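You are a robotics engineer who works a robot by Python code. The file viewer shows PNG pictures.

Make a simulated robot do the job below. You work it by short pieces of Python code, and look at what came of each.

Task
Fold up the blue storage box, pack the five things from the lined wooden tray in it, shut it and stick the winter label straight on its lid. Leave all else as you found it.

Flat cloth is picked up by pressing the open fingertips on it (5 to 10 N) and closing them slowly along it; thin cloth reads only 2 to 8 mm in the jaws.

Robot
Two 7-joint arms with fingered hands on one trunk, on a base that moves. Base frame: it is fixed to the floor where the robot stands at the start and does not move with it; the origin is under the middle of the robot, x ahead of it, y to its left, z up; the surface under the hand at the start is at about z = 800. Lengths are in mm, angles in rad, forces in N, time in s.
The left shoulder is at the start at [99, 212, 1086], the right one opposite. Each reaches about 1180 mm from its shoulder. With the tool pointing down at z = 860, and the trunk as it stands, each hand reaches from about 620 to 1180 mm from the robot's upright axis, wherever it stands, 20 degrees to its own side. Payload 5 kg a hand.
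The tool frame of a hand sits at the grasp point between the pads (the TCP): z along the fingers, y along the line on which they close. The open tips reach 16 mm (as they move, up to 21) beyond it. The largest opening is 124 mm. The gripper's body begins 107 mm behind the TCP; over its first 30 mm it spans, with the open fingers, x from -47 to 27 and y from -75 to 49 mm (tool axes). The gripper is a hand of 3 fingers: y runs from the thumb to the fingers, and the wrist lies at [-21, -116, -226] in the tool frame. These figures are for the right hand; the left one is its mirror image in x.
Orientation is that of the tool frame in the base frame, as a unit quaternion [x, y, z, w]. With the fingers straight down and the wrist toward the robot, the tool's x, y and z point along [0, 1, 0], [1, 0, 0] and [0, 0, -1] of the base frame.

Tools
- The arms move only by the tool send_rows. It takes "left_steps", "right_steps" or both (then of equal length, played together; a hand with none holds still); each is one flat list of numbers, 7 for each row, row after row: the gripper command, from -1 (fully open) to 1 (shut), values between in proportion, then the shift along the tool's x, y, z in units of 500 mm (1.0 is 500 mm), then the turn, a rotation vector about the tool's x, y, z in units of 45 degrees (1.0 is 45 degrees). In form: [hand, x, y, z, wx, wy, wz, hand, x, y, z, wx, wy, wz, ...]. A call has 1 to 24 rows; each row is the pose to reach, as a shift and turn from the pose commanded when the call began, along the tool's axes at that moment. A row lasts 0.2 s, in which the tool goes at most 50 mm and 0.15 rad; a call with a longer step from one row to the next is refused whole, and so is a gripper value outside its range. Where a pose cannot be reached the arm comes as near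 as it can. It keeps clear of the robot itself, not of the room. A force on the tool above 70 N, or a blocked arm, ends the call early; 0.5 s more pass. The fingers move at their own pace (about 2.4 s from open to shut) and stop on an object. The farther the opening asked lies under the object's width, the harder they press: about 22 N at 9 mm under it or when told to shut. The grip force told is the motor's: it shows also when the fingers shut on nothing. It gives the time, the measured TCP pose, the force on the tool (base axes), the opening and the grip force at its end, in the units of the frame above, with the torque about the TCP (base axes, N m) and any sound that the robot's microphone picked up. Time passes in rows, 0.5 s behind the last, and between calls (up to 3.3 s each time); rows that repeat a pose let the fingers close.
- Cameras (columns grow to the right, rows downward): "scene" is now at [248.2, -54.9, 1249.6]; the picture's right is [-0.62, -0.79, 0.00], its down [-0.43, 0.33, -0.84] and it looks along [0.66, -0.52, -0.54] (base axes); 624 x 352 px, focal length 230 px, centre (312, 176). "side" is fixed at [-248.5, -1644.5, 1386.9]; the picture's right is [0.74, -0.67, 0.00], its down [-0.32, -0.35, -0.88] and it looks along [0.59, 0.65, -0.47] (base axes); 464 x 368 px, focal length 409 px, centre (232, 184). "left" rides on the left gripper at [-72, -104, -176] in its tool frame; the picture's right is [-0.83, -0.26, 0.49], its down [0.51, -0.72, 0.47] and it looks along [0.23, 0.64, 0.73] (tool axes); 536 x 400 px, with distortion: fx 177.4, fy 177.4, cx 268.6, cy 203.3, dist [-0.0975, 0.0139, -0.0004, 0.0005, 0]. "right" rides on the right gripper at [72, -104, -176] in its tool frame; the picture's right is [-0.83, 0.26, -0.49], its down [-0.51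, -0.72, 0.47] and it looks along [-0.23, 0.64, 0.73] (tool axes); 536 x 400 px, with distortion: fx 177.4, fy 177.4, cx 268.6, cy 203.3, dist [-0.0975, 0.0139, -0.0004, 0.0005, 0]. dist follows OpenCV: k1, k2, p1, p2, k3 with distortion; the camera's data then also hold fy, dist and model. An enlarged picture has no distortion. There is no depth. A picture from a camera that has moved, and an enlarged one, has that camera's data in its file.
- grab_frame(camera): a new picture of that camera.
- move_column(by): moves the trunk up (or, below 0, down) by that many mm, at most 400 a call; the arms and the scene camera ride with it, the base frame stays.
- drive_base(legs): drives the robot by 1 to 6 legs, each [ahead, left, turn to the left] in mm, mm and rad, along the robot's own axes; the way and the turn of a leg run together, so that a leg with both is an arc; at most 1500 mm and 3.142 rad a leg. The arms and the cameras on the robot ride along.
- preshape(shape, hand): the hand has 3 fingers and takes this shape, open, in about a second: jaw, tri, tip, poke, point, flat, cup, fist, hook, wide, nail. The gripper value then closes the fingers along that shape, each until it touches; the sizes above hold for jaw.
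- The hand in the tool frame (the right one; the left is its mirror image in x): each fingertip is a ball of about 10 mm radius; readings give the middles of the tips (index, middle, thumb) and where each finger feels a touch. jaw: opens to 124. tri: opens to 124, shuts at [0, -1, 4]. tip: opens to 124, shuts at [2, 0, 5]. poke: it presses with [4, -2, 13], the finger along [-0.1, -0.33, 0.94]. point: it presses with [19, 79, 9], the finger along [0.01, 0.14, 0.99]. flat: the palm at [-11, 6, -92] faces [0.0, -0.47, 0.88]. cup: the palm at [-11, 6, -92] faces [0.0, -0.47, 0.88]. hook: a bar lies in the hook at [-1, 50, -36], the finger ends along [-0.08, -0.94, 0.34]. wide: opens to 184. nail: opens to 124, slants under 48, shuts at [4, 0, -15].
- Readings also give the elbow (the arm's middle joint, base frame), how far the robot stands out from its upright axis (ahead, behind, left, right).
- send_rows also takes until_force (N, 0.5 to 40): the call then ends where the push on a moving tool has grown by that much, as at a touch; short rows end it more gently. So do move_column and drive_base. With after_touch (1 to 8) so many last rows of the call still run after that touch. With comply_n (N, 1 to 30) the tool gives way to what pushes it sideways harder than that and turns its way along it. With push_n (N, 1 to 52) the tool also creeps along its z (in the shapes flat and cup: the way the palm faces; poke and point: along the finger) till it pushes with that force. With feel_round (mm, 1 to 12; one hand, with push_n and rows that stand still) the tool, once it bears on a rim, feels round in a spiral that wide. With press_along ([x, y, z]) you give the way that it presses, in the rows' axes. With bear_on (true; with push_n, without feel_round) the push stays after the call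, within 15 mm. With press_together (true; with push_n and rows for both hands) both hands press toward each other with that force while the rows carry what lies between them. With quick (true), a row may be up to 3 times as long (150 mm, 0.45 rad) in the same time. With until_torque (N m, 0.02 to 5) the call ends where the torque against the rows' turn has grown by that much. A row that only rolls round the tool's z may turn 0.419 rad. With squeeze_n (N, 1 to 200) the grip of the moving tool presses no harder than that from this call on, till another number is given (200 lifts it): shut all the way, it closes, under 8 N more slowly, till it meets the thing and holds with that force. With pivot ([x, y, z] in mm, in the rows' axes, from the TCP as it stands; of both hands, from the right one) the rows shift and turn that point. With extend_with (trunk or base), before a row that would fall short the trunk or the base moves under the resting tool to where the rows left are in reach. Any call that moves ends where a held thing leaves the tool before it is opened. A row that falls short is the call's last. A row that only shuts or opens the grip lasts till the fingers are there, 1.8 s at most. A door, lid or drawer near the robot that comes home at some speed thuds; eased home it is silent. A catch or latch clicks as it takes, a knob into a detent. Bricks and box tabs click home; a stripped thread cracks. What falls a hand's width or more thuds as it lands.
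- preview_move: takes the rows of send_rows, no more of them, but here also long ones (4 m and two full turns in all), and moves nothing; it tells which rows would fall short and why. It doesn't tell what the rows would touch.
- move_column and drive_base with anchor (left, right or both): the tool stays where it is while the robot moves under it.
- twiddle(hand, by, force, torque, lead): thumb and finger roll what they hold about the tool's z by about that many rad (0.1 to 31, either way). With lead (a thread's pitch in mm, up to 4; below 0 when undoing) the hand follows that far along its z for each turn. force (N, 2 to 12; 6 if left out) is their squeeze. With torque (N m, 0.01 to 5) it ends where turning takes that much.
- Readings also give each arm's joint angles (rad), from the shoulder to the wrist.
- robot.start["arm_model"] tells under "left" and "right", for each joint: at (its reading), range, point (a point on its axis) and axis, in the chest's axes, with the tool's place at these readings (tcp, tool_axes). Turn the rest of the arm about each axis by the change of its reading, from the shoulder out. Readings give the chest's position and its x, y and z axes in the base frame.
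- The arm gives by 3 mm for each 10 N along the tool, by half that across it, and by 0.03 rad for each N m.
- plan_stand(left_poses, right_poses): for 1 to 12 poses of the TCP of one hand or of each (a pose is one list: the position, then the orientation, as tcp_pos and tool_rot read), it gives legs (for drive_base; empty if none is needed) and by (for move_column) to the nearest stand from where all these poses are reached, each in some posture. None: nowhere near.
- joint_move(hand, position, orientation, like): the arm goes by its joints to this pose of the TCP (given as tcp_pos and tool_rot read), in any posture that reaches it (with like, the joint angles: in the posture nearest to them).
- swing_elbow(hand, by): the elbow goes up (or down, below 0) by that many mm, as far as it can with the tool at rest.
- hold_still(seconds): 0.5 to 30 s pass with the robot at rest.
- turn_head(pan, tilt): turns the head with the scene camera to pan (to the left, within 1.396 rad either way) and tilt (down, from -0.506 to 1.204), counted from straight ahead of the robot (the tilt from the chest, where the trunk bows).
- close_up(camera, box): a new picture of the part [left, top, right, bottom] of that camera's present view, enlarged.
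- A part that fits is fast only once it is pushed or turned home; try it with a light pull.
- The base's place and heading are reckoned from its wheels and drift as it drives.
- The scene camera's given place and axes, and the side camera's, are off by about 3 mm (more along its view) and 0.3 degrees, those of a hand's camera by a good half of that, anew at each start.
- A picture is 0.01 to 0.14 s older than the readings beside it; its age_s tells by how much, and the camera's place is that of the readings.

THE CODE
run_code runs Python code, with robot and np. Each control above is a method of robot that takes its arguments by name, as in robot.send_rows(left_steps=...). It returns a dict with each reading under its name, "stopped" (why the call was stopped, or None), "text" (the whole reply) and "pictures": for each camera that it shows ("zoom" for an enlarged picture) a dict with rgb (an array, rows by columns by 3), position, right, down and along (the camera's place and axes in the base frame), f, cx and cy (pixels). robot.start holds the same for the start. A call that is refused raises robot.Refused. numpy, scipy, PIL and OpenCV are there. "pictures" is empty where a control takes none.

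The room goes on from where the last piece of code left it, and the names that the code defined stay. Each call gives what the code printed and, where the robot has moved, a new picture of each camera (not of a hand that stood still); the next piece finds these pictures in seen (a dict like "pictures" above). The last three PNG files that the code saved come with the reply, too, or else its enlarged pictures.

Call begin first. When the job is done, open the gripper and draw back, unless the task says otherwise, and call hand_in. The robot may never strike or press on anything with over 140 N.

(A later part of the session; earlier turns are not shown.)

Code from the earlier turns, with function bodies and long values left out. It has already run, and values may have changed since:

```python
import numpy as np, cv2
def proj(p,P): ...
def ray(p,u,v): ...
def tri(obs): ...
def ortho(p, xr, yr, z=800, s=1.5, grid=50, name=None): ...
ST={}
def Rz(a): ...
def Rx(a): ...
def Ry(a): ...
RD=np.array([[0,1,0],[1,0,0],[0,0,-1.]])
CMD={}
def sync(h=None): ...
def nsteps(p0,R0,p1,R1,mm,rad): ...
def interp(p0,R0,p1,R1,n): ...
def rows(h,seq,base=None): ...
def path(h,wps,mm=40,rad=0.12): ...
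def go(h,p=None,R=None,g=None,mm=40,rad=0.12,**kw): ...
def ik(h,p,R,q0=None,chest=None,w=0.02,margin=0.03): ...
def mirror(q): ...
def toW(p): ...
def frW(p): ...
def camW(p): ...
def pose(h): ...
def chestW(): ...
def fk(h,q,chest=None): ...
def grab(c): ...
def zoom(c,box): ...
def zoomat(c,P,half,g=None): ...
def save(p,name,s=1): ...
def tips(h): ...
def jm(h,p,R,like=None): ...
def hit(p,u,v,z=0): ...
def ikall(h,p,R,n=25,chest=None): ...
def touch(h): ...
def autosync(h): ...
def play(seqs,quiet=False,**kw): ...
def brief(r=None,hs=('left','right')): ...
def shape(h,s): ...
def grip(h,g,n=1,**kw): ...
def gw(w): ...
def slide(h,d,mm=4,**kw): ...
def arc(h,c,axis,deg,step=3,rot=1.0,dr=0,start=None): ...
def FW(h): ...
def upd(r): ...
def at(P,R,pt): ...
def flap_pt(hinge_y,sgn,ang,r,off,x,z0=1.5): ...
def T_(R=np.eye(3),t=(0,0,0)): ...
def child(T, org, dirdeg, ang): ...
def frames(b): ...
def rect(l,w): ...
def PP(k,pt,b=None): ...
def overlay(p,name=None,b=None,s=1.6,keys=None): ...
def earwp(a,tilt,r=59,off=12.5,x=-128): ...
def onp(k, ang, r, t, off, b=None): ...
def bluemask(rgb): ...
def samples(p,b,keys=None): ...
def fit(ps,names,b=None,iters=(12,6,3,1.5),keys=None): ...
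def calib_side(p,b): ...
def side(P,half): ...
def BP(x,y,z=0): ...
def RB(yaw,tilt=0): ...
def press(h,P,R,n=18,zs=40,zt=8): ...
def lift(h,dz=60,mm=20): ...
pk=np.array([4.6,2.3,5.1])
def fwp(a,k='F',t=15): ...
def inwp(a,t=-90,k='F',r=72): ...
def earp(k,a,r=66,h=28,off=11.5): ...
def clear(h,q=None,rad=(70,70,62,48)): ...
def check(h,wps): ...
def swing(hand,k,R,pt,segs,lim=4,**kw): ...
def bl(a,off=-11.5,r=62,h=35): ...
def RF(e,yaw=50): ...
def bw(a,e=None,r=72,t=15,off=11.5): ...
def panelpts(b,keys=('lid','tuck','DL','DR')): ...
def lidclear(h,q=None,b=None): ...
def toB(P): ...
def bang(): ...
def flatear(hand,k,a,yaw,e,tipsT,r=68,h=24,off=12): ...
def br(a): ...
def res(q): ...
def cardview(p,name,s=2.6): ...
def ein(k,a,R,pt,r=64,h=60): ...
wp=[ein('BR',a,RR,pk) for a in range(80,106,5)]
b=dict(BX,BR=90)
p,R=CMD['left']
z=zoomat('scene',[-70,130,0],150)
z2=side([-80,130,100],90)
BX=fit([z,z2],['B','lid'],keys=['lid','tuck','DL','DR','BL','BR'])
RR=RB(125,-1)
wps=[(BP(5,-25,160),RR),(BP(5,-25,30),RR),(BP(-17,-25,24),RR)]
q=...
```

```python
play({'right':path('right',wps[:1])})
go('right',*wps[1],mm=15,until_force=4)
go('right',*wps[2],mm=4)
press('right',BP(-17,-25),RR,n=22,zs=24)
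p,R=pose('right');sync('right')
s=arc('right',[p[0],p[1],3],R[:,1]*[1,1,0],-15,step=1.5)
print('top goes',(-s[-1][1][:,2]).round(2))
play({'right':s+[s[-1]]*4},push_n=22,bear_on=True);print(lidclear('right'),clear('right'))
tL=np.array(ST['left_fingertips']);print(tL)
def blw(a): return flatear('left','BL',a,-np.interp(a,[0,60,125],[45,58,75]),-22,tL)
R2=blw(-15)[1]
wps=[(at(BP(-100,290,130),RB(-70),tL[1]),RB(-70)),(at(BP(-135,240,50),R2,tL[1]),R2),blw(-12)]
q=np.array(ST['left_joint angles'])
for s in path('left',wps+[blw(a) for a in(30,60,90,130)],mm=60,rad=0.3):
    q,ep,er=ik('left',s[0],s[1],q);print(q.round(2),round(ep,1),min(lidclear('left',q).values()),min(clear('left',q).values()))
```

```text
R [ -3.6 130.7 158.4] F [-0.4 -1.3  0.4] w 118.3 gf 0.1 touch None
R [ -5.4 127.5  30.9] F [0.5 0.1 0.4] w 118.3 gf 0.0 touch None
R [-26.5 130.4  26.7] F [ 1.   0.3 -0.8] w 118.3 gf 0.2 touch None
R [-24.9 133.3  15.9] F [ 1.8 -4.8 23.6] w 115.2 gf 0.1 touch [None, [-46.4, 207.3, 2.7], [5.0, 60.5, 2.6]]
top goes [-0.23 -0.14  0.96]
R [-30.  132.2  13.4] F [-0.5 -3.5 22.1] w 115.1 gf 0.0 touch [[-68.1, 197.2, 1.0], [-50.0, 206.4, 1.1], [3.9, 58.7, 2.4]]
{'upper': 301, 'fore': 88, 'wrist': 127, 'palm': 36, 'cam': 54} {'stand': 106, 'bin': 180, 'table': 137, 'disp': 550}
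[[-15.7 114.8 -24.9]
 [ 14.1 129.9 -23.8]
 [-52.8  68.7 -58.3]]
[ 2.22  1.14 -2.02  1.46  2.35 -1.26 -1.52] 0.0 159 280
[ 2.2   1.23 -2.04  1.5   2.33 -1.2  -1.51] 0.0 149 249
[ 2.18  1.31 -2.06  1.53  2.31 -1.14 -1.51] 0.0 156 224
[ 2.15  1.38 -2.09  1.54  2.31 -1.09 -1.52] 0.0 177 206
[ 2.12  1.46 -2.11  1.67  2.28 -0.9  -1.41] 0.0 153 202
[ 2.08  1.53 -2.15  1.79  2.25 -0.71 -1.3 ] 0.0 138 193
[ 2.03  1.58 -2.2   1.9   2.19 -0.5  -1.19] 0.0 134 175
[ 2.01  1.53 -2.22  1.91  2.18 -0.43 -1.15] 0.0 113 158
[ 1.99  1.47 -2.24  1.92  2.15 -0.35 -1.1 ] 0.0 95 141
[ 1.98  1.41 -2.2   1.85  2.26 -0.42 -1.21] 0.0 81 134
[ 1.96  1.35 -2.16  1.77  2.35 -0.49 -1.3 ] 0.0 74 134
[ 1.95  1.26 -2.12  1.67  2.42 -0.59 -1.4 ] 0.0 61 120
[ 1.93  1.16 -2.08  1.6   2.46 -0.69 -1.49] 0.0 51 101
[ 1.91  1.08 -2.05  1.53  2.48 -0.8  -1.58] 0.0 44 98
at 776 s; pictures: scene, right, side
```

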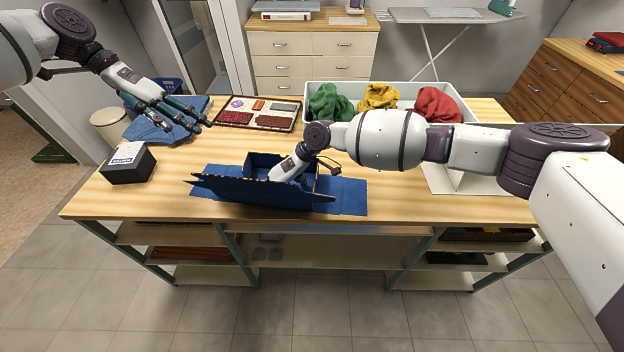

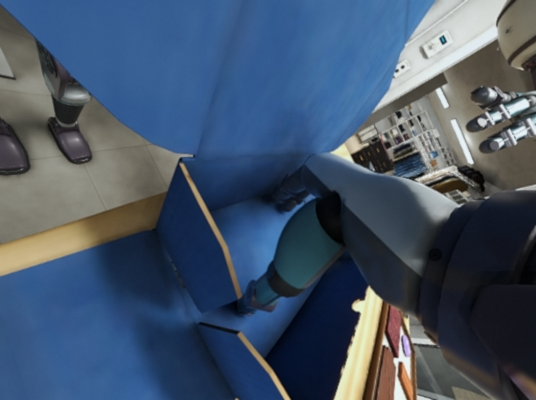

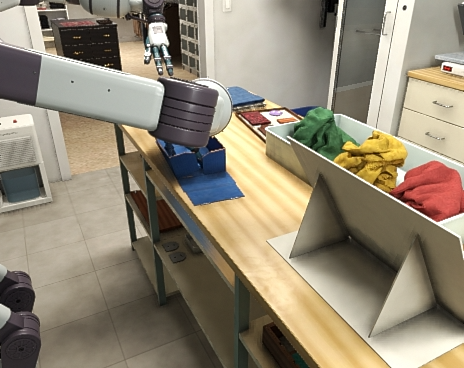

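```python
play({'left':path('left',wps,mm=25)})
for a0,a1 in[(-8,50),(54,90),(94,131)]:
    wp=[blw(a) for a in np.linspace(a0,a1,int((a1-a0)/4)+1)]
    r=play({'left':path('left',wp,mm=10)+[wp[-1]]*3});print(a1,FW('left').round(2),[toB(t).round() for t in (touch('left') or []) if t])
    if np.linalg.norm(FW('left'))>5 or r['stopped']: break
wp=[blw(a) for a in range(a1-5,55,-5)]
play({'left':path('left',wp,mm=10)});sync('left');p,R=CMD['left']
play({'left':path('left',[(p+[0,40,50],None),([-20,450,200],RB(-90))],mm=25)})
z=zoomat('scene',BP(-30,125,40),45);z3=zoomat('left',BP(-20,125,40),70)
b=dict(BX,BL=90)
overlay(z,'o1.png',b);overlay(z3,'o3.png',b);
```

```text
L [-167.8  455.1  -15.6] F [-0.3  0.4  0. ] w 0.0 gf 0.1 touch None
L [-83.9 447.4  -3. ] F [-0.4  0.9  1.1] w 0.0 gf 0.0 touch [None, [-9.1, 332.6, 29.7], None]
50 [-0.12 -0.16 -0.13] [array([-35., 176.,  30.])]
L [-47.2 413.5   2.1] F [ 0.1  0.3 -0.1] w 0.0 gf 0.0 touch [None, [-4.9, 281.0, 38.8], None]
90 [ 0.39  0.52 -0.05] [array([-22., 126.,  39.])]
L [-32.1 382.2   2.6] F [0.6 1.  0.5] w 0.0 gf 0.0 touch [[-43.0, 253.2, 48.8], None, None]
131 [0.62 1.7  0.  ] [array([-55.,  92.,  49.])]
L [-76.3 443.5  -0.8] F [-0.3  0.3  0.3] w 0.0 gf 0.0 touch None
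L [-21.  449.5 199.3] F [ 0.1 -0.2 -1.1] w 119.0 gf 0.1 touch None
at 803 s; pictures: scene, left, side, o1.png, o3.png
```

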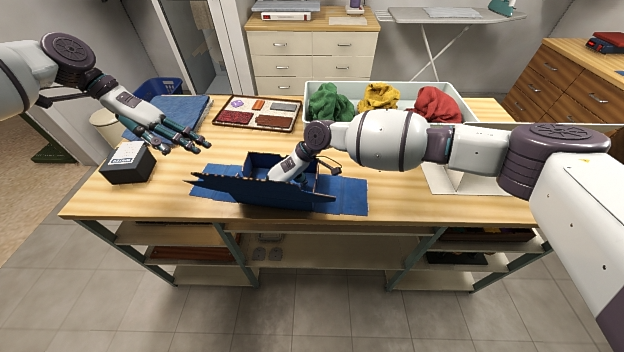

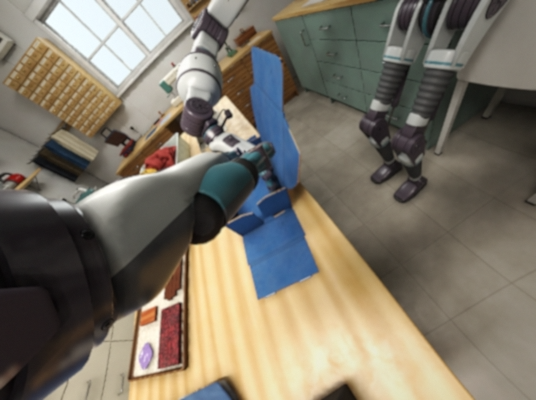

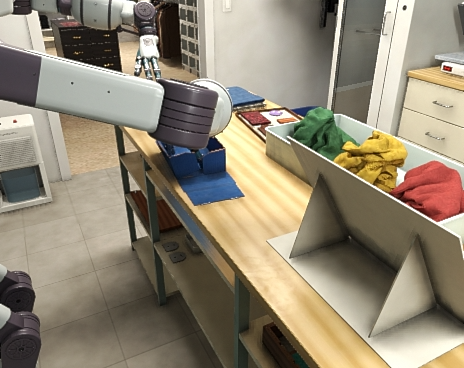

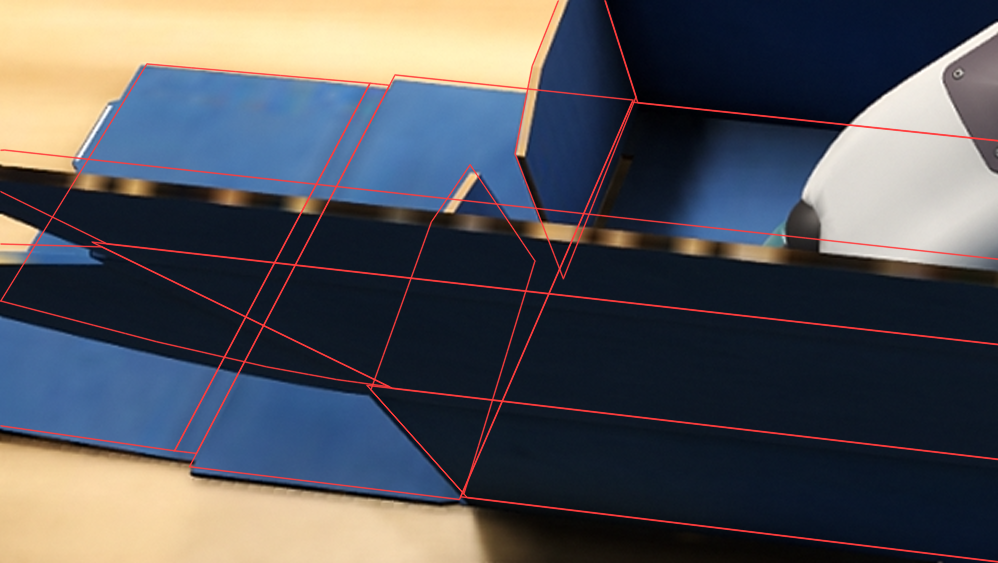

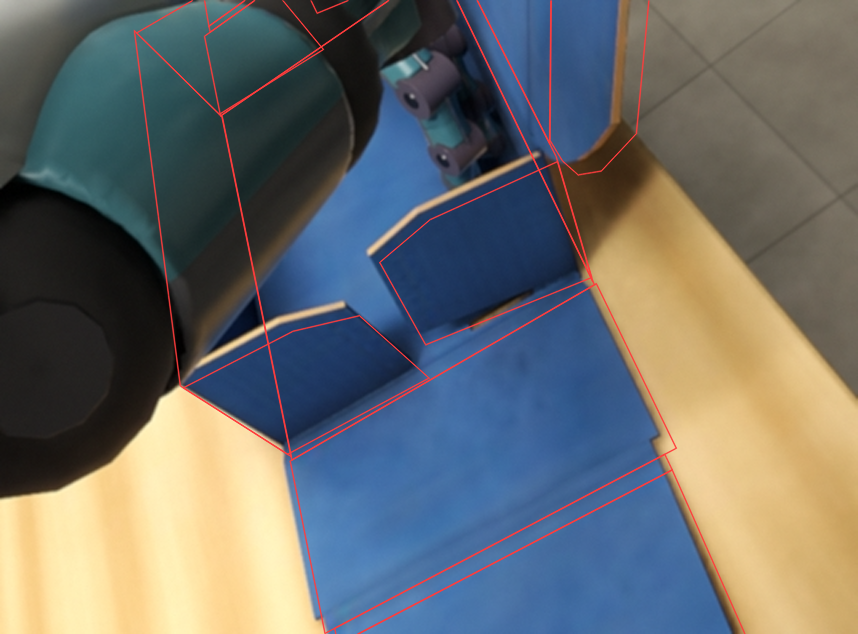

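```python
BX['BL']=90
shape('left','jaw')
g=grab('scene');P=np.array([-60,430,330.])
d=P+[0,0,60]-g['position'];d/=np.linalg.norm(d)
yv=np.cross(d,[0,0,1]);yv/=np.linalg.norm(yv);R=np.stack([d,yv,np.cross(d,yv)],1)
print(R.round(2));check('left',[(P,R)])
go('left',P,R)
def profile(h,s=2.6,xt=-5):
    p,R=pose(h);z=zoomat('scene',p+R@np.array([0,0,-55.]),62)
    Y,Z=np.meshgrid(np.arange(int(220*s))/s-110,np.arange(int(170*s))/s-140)
    uv=proj(z,p+xt*R[:,0]+Y[...,None]*R[:,1]+Z[...,None]*R[:,2]).astype(np.float32)
    im=cv2.remap(np.ascontiguousarray(z['rgb']),uv[...,0],uv[...,1],cv2.INTER_CUBIC)
    for y in range(-100,101,20):
        cv2.putText(im,str(y),(int((y+110)*s)-12,10),0,0.35,(255,0,0),1)
        for zz in range(-120,21,20): cv2.circle(im,(int((y+110)*s),int((zz+140)*s)),1,(255,0,0),-1)
    for zz in range(-120,21,20): cv2.putText(im,str(zz),(0,int((zz+140)*s)+3),0,0.35,(255,0,0),1)
    return im
ims=[];TIPS={}
for w in (124,90,55,15):
    grip('left',gw(w),3,quiet=True);TIPS[w]=np.array(ST['left_fingertips']);print(w,ST['left_grip_width'],ST['left_fingertips']);ims.append(profile('left'))
save(np.vstack([np.hstack(ims[:2]),np.hstack(ims[2:])]),'o1.png')
```

```text
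[[ 0.71  0.63 -0.3 ]
 [ 0.59 -0.77 -0.24]
 [-0.38  0.   -0.92]]
check left err 0 {'stand': 825, 'bin': 533, 'table': 374, 'disp': 296} [ 2.38  1.3  -1.95  1.68  2.32 -1.18 -0.5 ]
L [-59.8 430.5 327.6] F [-0.7  0.5  0.1] w 122.9 gf 0.0 touch None
124 122.9 [[-9.6, 69.6, 3.8], [16.1, 72.0, 4.6], [0.1, -73.6, 1.7]]
90 92.1 [[-7.9, 54.9, 4.7], [15.2, 54.6, 4.9], [0.6, -54.9, 3.2]]
55 55.1 [[-7.6, 36.9, 4.2], [16.1, 37.1, 5.1], [-0.3, -37.6, 4.4]]
15 15.5 [[-7.8, 16.9, 5.0], [15.9, 17.3, 4.9], [0.2, -19.1, 2.6]]
at 821 s; pictures: scene, left, side, o1.png
```

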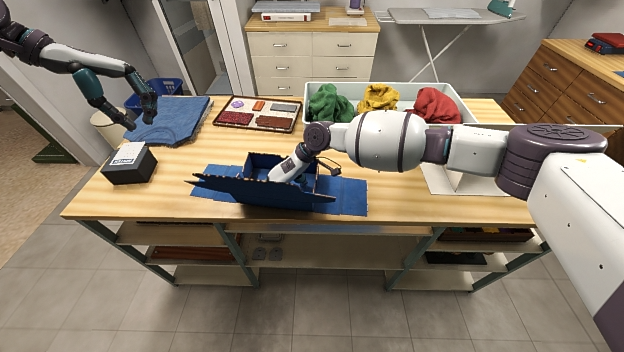

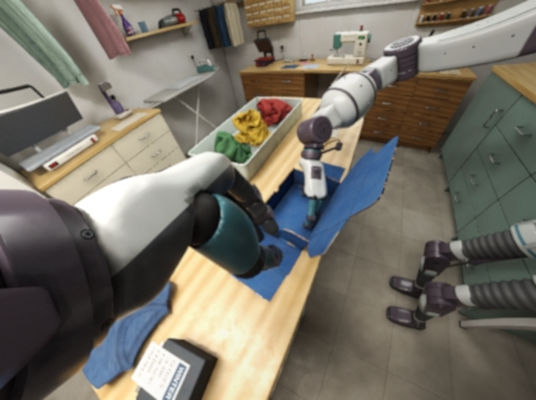

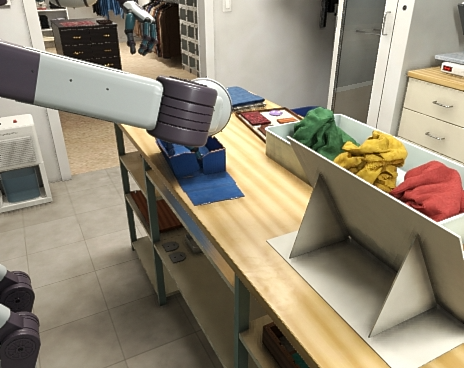

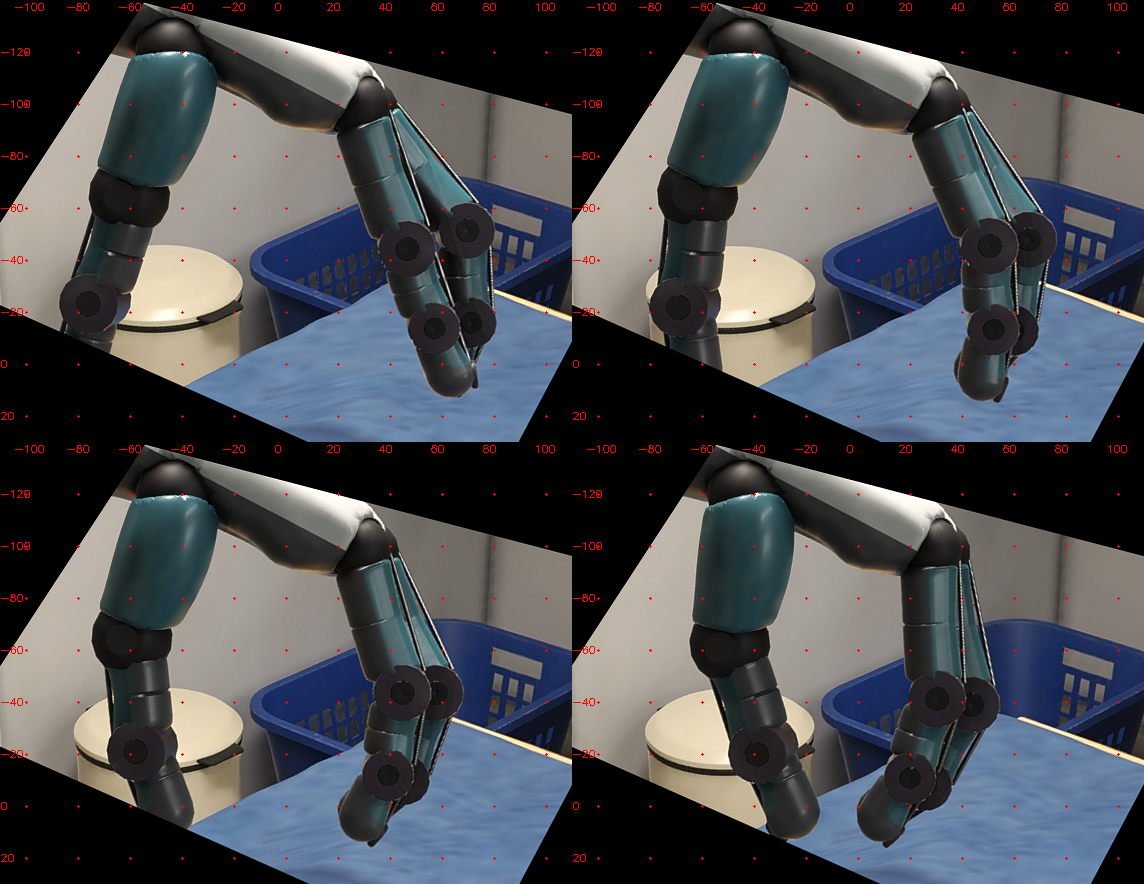

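```python
go('left',[30,480,200],RB(-90))
shape('left','nail');grip('left',gw(45),2,quiet=True);th=np.array(ST['left_fingertips'][2])
sync('right');p,R=CMD['right']
go('right',p+[2,0,12],mm=5);sync('right')
play({'right':path('right',[(BP(0,-25,40),RB(125)),(BP(5,-25,160),RB(125)),(BP(60,-30,200),RB(70))],mm=20,rad=0.08)})
RR=RB(0,10);P=BP(79,50,62)
wps=[(P+[0,0,110],RR),(P,RR)]
q=np.array(ST['right_joint angles'])
for s in path('right',wps,mm=60,rad=0.3)+arc('right',BP(-82.5,0,0),Rz(BX['yaw'])@[0,-1,0],15,step=15,start=(P,RR)):
    q,ep,er=ik('right',s[0],s[1],q);print(q.round(2),round(ep,1),lidclear('right',q),min(clear('right',q).values()))
```

```text
L [ 28.5 480.3 201.5] F [ 0.1 -0.2 -0.7] w 15.5 gf 0.1 touch None
R [-28.3 133.1  20.6] F [0.4 0.8 6.6] w 112.0 gf 0.1 touch [[-64.1, 186.4, 3.4], None, None]
R [ 48.3 115.  197.5] F [ 0.7 -0.5  0.5] w 116.5 gf 0.1 touch None
[ 2.16  0.43 -1.93  1.64  1.45 -0.71  0.48] 0.0 {'upper': 370, 'fore': 190, 'wrist': 215, 'palm': 216, 'cam': 149} 225
[ 2.18  0.36 -1.97  1.63  1.32 -0.79  0.85] 0.0 {'upper': 358, 'fore': 177, 'wrist': 204, 'palm': 215, 'cam': 152} 245
[ 2.19  0.29 -1.98  1.59  1.27 -0.91  1.13] 0.2 {'upper': 342, 'fore': 170, 'wrist': 196, 'palm': 208, 'cam': 161} 261
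[ 2.18  0.21 -1.98  1.53  1.27 -1.04  1.36] 0.1 {'upper': 321, 'fore': 167, 'wrist': 193, 'palm': 205, 'cam': 177} 275
[ 2.17  0.13 -1.98  1.44  1.32 -1.17  1.55] 0.0 {'upper': 298, 'fore': 167, 'wrist': 195, 'palm': 207, 'cam': 197} 277
[ 2.11  0.11 -2.02  1.42  1.26 -1.12  1.59] 0.0 {'upper': 276, 'fore': 138, 'wrist': 170, 'palm': 182, 'cam': 173} 241
[ 2.04  0.09 -2.06  1.38  1.21 -1.08  1.62] 0.0 {'upper': 252, 'fore': 114, 'wrist': 146, 'palm': 158, 'cam': 149} 211
[ 2.15  0.08 -2.13  1.6   0.93 -1.17  1.95] 0.0 {'upper': 276, 'fore': 53, 'wrist': 77, 'palm': 89, 'cam': 93} 239
at 837 s; pictures: scene, right, left, side
```

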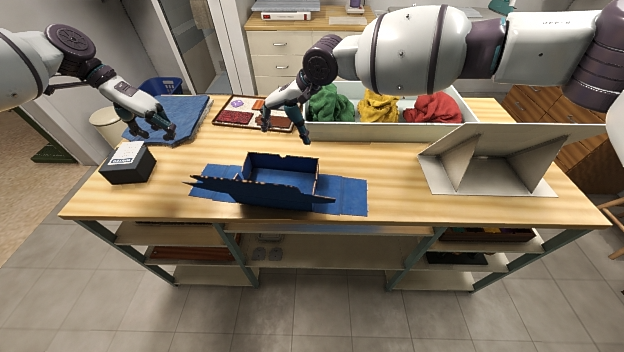

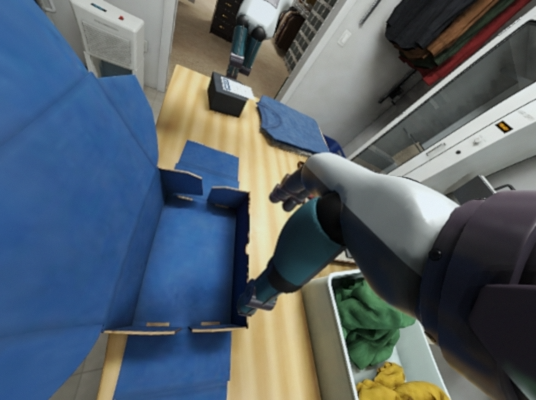

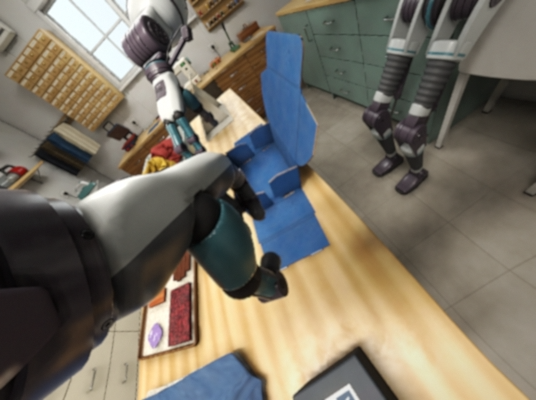

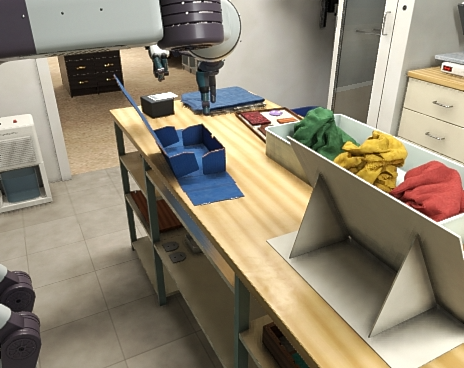

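```python
RR=RB(0,0)
play({'right':path('right',[(P+[0,0,110],RR,gw(60))])})
go('right',P,mm=15,until_force=4)
grip('right',1.0,2,squeeze_n=20)
P_flat=CMD['right']
s=arc('right',BP(-84,0,0),Rz(BX['yaw'])@[0,-1,0],13,step=1.5)
play({'right':s+[s[-1]]*2})
RL=RB(-90,-25)
wps=[(at(BP(45,345,90),RL,th),RL),(at(BP(45,330,17),RL,th),RL)]
check('left',wps)
z=zoomat('scene',[-40,150,0],150);z2=side([0,130,30],80);z3=zoomat('left',BP(20,260,20),110)
overlay(z,'o1.png');overlay(z2,'o2.png');overlay(z3,'o3.png');
```

```text
R [ 82.1 187.1 171.7] F [-0.8 -0.4  0.3] w 59.2 gf 0.0 touch None
R [ 83.1 189.2  61.1] F [ 0.7 -0.1 -0.4] w 59.2 gf 0.1 touch None
R [ 83.3 189.1  61.4] F [0.1 0.1 0.6] w 0.0 gf 19.6 touch [[84.8, 196.5, 56.5], [79.8, 174.2, 57.8], [81.0, 189.4, 58.1]]
R [ 64.2 191.4  96.9] F [1.  0.3 0.2] w 0.0 gf 20.1 touch [[66.8, 197.4, 91.4], [61.9, 176.0, 92.8], [62.7, 191.5, 91.7]]
check left err 0 {'stand': 794, 'bin': 481, 'table': 100, 'disp': 20} [ 1.64  0.62 -1.76  0.41  2.79 -1.69 -2.1 ]
at 851 s; pictures: scene, right, side, o1.png, o2.png, o3.png
```

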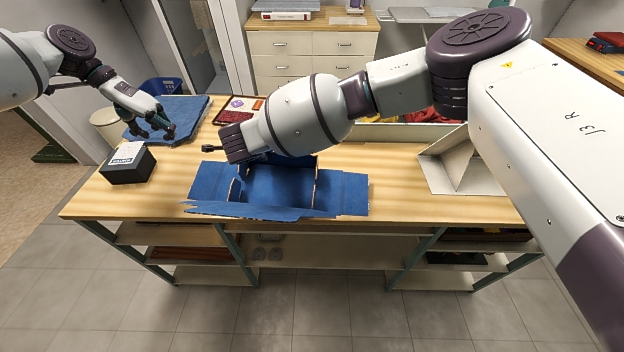

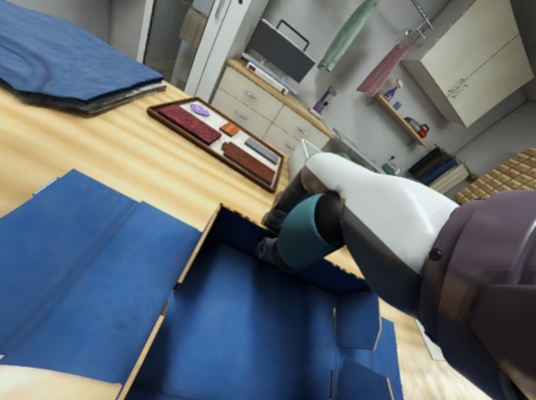

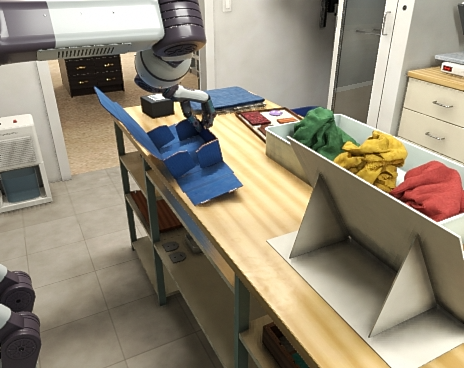

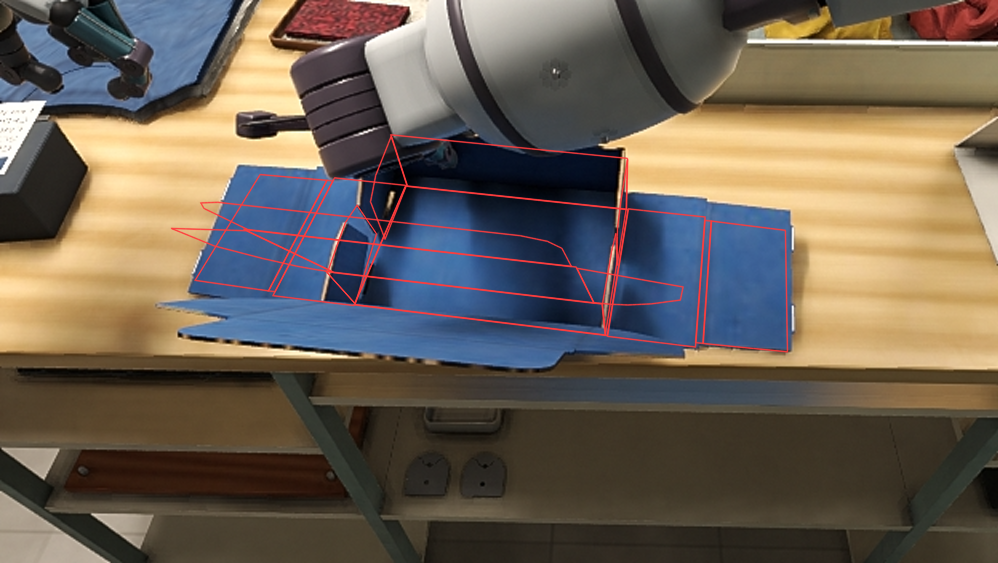

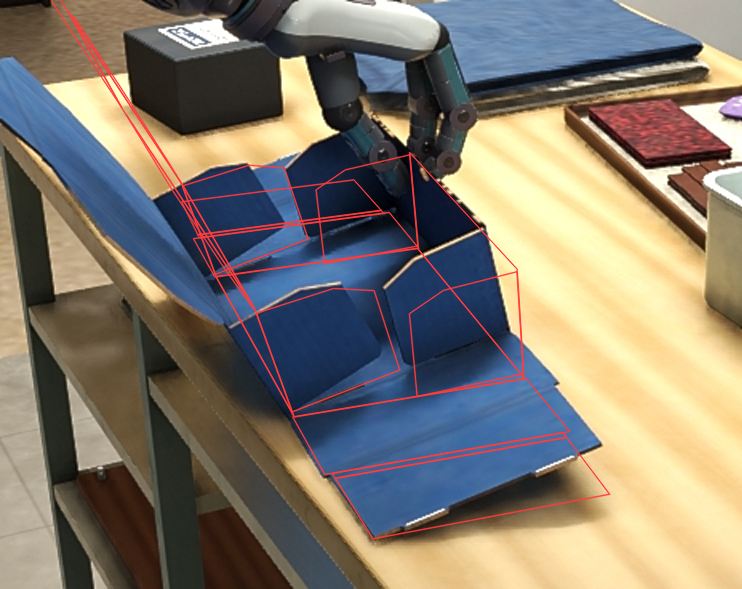

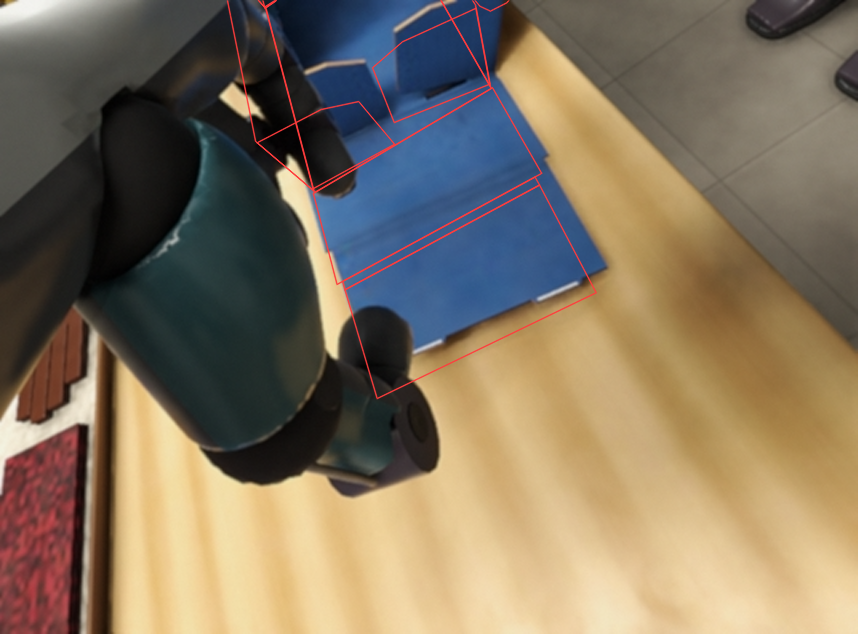

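```python
s=arc('right',BP(-84,0,0),Rz(BX['yaw'])@[0,-1,0],2,step=1)
play({'right':s})
RL=RB(-55,-15)
wps=[(at(BP(35,340,90),RL,th),RL),(at(BP(35,332,19),RL,th),RL)]
check('left',wps)
play({'left':path('left',wps[:1],mm=30)})
go('left',*wps[1],mm=6,until_force=3);print(clear('left'),[toB(t).round() for t in tips('left')])
go('left',at(BP(57,286,19),RL,th),mm=5,until_force=2.5);print([toB(t).round() for t in tips('left')])
z=zoomat('scene',BP(40,280,20),45);z3=zoomat('left',BP(50,280,20),70)
save(z,'o1.png',1.3);save(z3,'o3.png',1.3)
```

```text
R [ 60.6 193.2 100.7] F [ 0.3  0.1 -0.7] w 0.0 gf 19.9 touch [[62.2, 199.6, 97.0], [58.4, 177.6, 96.9], [57.9, 192.5, 95.5]]
check left err 0 {'stand': 825, 'bin': 488, 'table': 127, 'disp': 48} [ 1.71  0.98 -1.79  1.13  2.7  -0.82 -1.61]
L [106.5 452.   81.6] F [0.1 0.1 0.2] w 44.7 gf 0.0 touch None
L [103.5 441.2  14.6] F [ 0.3 -0.6  0.5] w 44.7 gf 0.0 touch None
{'stand': 825, 'bin': 485, 'table': 128, 'disp': 49} [array([ 70., 277.,  37.]), array([ 58., 325.,  69.]), array([ 34., 331.,  22.])]
L [120.5 392.2  11.5] F [ 0.4 -0.  -0.3] w 44.7 gf 0.3 touch None
[array([ 96., 232.,  34.]), array([ 83., 280.,  66.]), array([ 60., 286.,  18.])]
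at 860 s; pictures: scene, right, left, side, o1.png, o3.png
```

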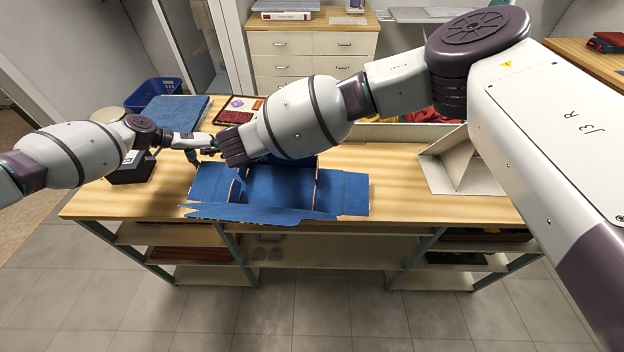

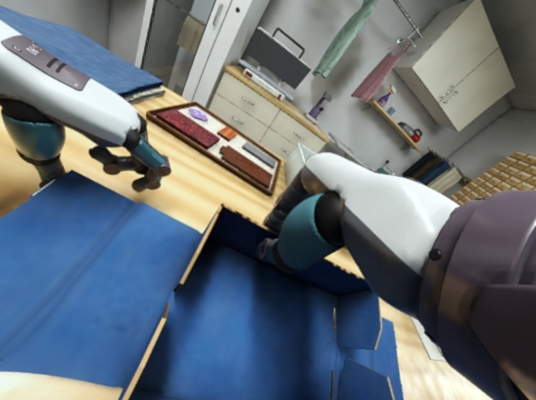

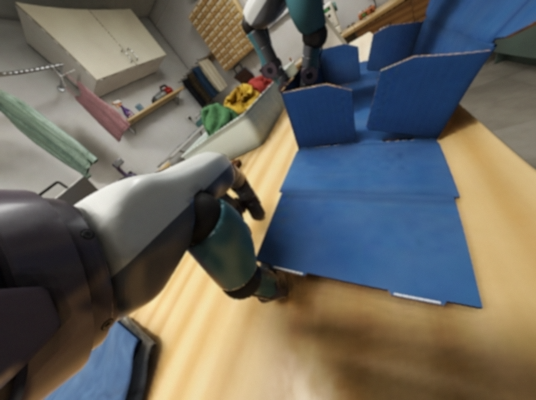

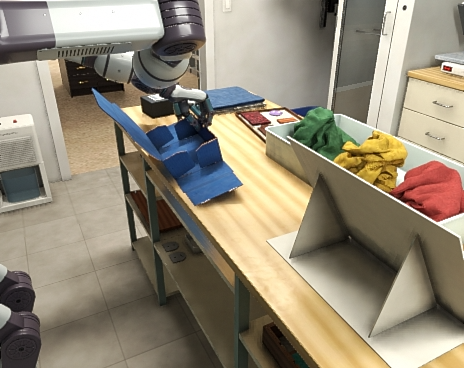

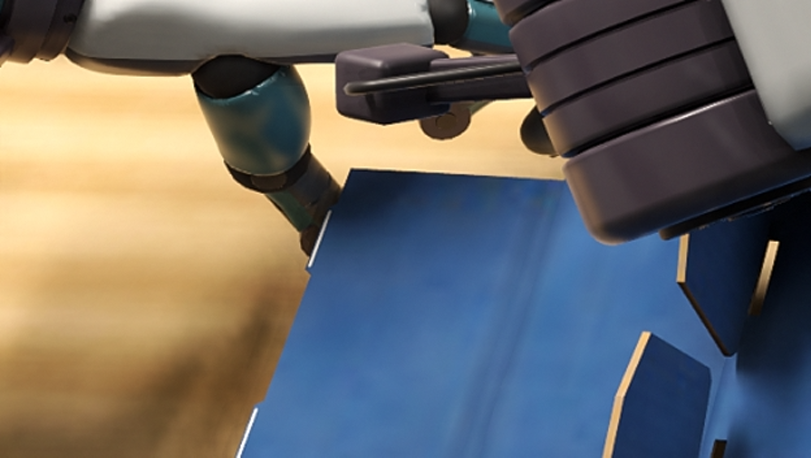

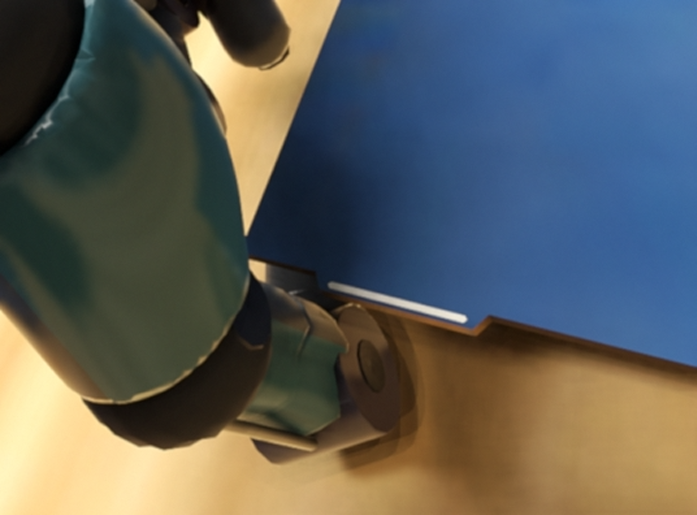

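```python
s=arc('right',BP(-84,0,0),Rz(BX['yaw'])@[0,-1,0],-14,step=1.5)
play({'right':s})
grip('right',gw(70),2)
lift('right',110)
RR=RB(100,-1)
play({'right':path('right',[(BP(40,-20,190),RB(60)),(BP(10,-58,150),RR)])})
go('right',BP(10,-58,50),mm=15,until_force=4)
press('right',BP(10,-58),RR,n=24,zs=45)
z=zoomat('scene',[-40,150,0],150);z2=side([-40,130,70],90)
BX=fit([z],['x','y','yaw'],dict(BX,L=9),keys=['R','R2','F','L2'])
BX=fit([z,z2],['B'],keys=['lid','tuck','DL','DR','BL','BR'])
overlay(z,'o1.png');overlay(z2,'o2.png');brief()
```

```text
R [ 80.6 189.3  62.1] F [ 0.   0.3 -0.2] w 0.0 gf 20.2 touch [[81.1, 193.9, 57.9], [78.0, 173.7, 58.4], [76.3, 188.7, 58.4]]
R [ 80.8 189.1  61.8] F [-0.2  0.4 -0.7] w 68.5 gf 0.1 touch None
R [ 81.2 190.1 173.4] F [-0.2 -0.2  0.4] w 68.6 gf 0.1 touch None
R [ -4.5  95.1 151.9] F [0.1 0.  0.8] w 68.6 gf 0.0 touch None
R [-4.9 94.2 49.9] F [ 0.7 -0.1 -0.6] w 68.6 gf 0.1 touch None
R [-5.3 95.3 19.5] F [ 0.4 -1.5 24.4] w 70.4 gf 0.1 touch [[-19.2, 141.6, 4.0], [5.6, 137.7, 4.3], [-11.3, 41.8, 3.7]]
{'x': -14.7, 'y': 152.2, 'yaw': -7.6} inliers 0.76
{'B': 77.6} inliers 0.16
L [117.8 392.2  12.5] F [-0.2 -0.2 -0.5] w 44.3 gf 0.1 touch [None, None, [99.9, 421.4, 29.4]]
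R [-5.3 95.3 19.5] F [ 0.4 -1.5 24.4] w 70.4 gf 0.1 touch [[-19.2, 141.6, 4.0], [5.6, 137.7, 4.3], [-11.3, 41.8, 3.7]]
at 880 s; pictures: scene, right, side, o1.png, o2.png
```

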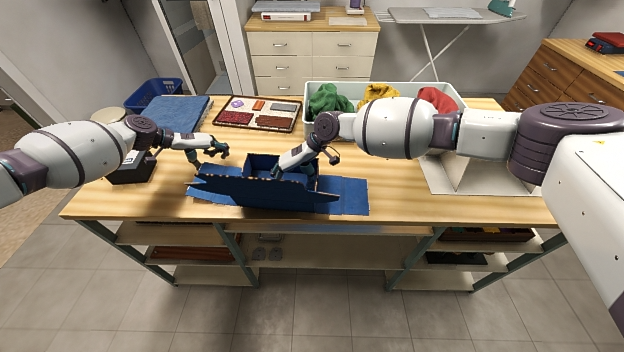

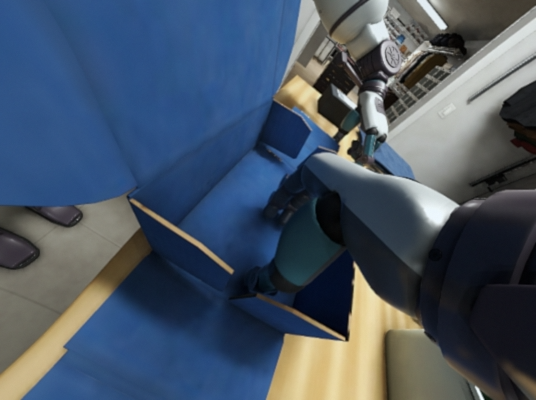

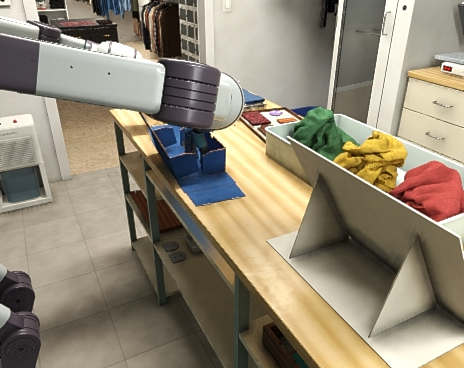

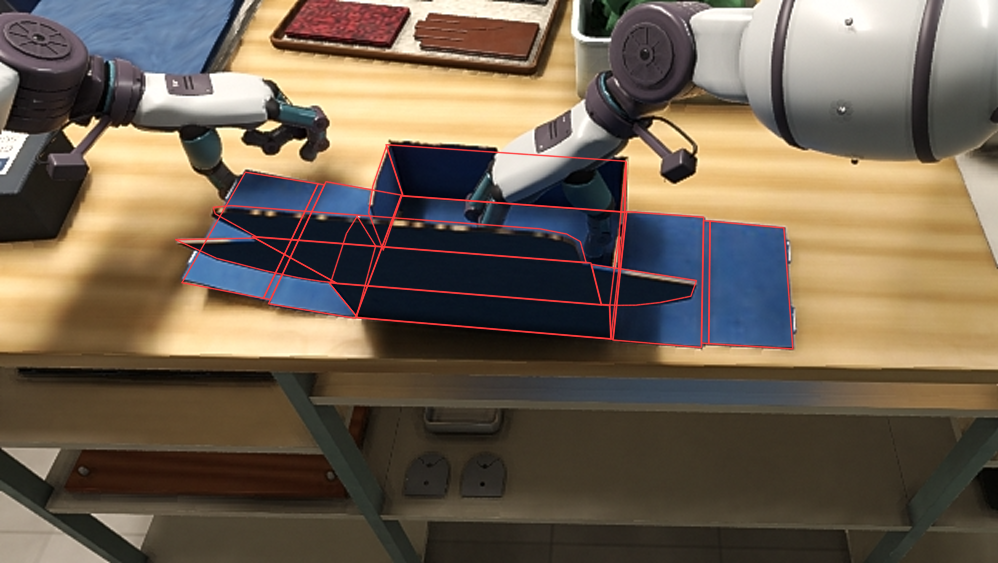

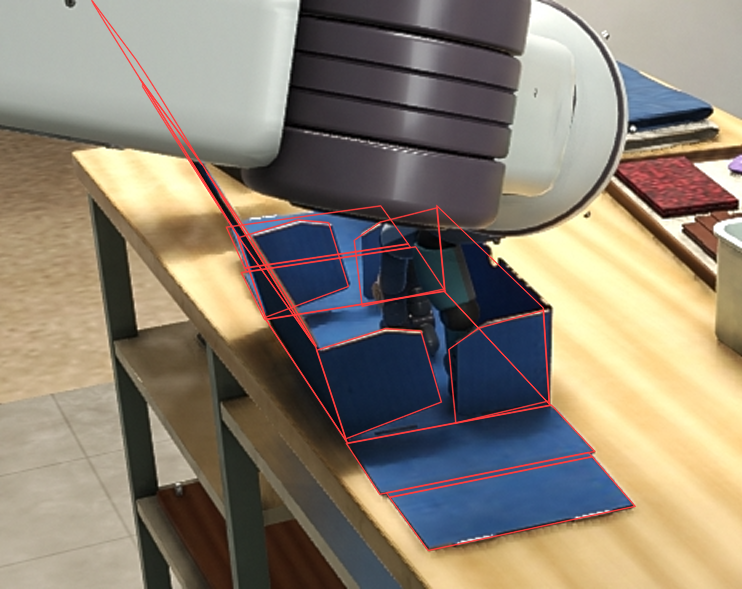

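```python
BX.update(F=89,L=9)
def sw(side,a,pt,r=157,off=12):
    sg=1 if side=='L' else -1
    x=np.interp(a,[9,18,45],[72,52,20]);yaw=-sg*np.interp(a,[9,20,50],[55,60,90])
    R=RB(yaw,-15);a=np.radians(a)
    P=BP(x,sg*(127.5+r*np.cos(a)+off*np.sin(a)),1.8+r*np.sin(a)-off*np.cos(a))
    return (at(P,R,pt),R)
print(CMD['left'][0],sw('L',10.5,th)[0])
q=np.array(ST['left_joint angles'])
for a in(20,45,70,100):
    s=sw('L',a,th);q,ep,er=ik('left',s[0],s[1],q);print(q.round(2),round(ep,1),lidclear('left',q),min(clear('left',q).values()))
for a0,a1 in[(12,30),(33,60),(63,84)]:
    wp=[sw('L',a,th) for a in np.linspace(a0,a1,int((a1-a0)/2)+1)]
    r=play({'left':path('left',wp,mm=12)+[wp[-1]]*3});print(a1,FW('left').round(2),[toB(t).round() for t in (touch('left') or []) if t])
    if np.linalg.norm(FW('left'))>5 or r['stopped'] or not touch('left'): break
z=zoomat('scene',BP(0,150,80),70);overlay(z,'o1.png',dict(BX,L=a1-6,L1=6,L2=6));
```

```text
[120.52695275 392.2027966   11.5       ] [108.80580825 393.06151746  11.8016615 ]
[ 1.61  1.01 -1.56  1.28  2.44 -0.81 -1.41] 0.0 {'upper': 300, 'fore': 168, 'wrist': 216, 'palm': 169, 'cam': 139} 83
[ 1.69  0.99 -1.54  1.3   2.42 -1.18 -1.58] 0.0 {'upper': 293, 'fore': 175, 'wrist': 231, 'palm': 135, 'cam': 164} 149
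[ 1.75  0.96 -1.54  1.38  2.4  -1.19 -1.51] 0.0 {'upper': 287, 'fore': 165, 'wrist': 222, 'palm': 145, 'cam': 147} 211
[ 1.77  0.91 -1.56  1.49  2.36 -1.08 -1.38] 0.0 {'upper': 272, 'fore': 137, 'wrist': 199, 'palm': 151, 'cam': 118} 256
L [ 65.7 378.7  63.1] F [0.2 0.6 0.2] w 44.9 gf 0.1 touch [None, None, [53.7, 407.6, 78.1]]
30 [ 0.28  0.48 -0.56] [array([ 34., 262.,  78.])]
L [ 28.4 326.8 125.7] F [0.4 1.4 0.7] w 44.5 gf 0.0 touch [None, None, [28.0, 354.9, 135.8]]
60 [ 0.29  0.6  -0.26] [array([ 16., 207., 136.])]
L [ 20.7 266.8 150.8] F [0.2 0.4 0.1] w 44.6 gf 0.1 touch [None, None, [25.3, 291.6, 149.7]]
84 [ 0.    0.68 -0.42] [array([ 21., 143., 150.])]
at 891 s; pictures: scene, left, side, o1.png
```

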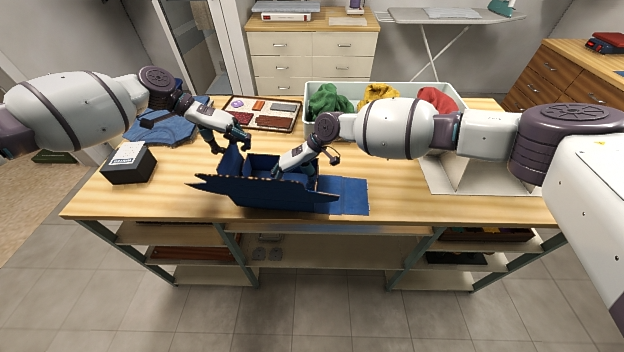

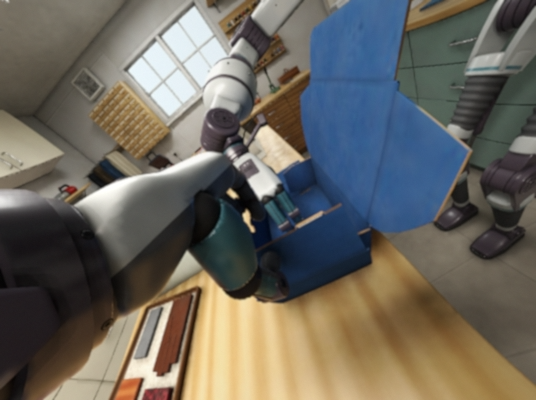

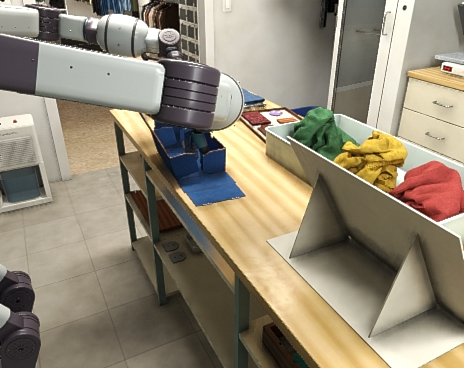

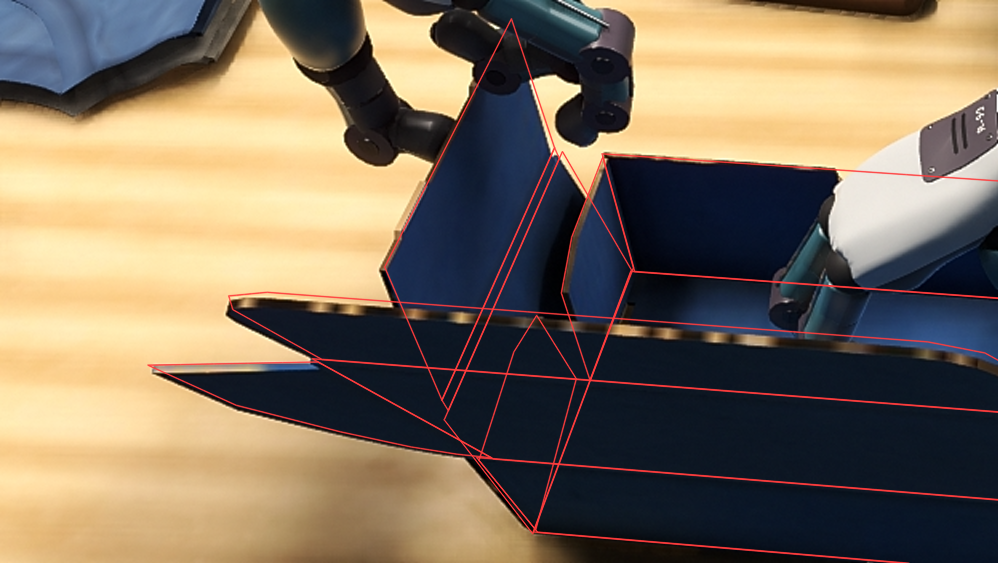

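```python
def inw(side,psi,pt,R,r=65,off=12,x=20):
    sg=1 if side=='L' else -1
    b=dict(BX,**{side:90,side+'1':psi/2,side+'2':psi/2})
    return (at(PP(side+'2',(r,-sg*x,-off),b),R,pt),R)
RL=RB(-90,-15)
for a0,a1 in[(0,15),(18,35),(38,52)]:
    wp=[inw('L',a,th,RL) for a in np.linspace(a0,a1,int((a1-a0)/3)+1)]
    r=play({'left':path('left',wp,mm=6)+[wp[-1]]*3});print(a1,FW('left').round(2),[toB(t).round() for t in (touch('left') or []) if t])
    if np.linalg.norm(FW('left'))>6 or r['stopped'] or not touch('left'): break
b=dict(BX,L=90,L1=a1/2,L2=a1/2)
z=zoomat('scene',BP(60,120,80),40);overlay(z,'o1.png',b);z3=zoomat('left',BP(-60,125,80),60);overlay(z3,'o3.png',b);
```

```text
L [ 16.4 233.6 151.8] F [-0.1  0.8 -0.3] w 45.0 gf 0.1 touch [None, None, [20.7, 259.6, 150.0]]
15 [0.22 0.68 0.47] [array([ 21., 111., 150.])]
L [ 13.8 209.1 145.8] F [0.4 2.5 0.9] w 45.9 gf 0.0 touch [None, None, [19.3, 235.2, 146.3]]
35 [-0.1   1.69  0.57] [array([ 23.,  87., 146.])]
L [ 10.9 193.9 135.6] F [0.6 1.6 0.8] w 45.0 gf 0.3 touch [None, None, [17.0, 219.9, 133.9]]
52 [0.79 1.45 1.04] [array([ 22.,  71., 134.])]
at 898 s; pictures: scene, left, side, o1.png, o3.png
```

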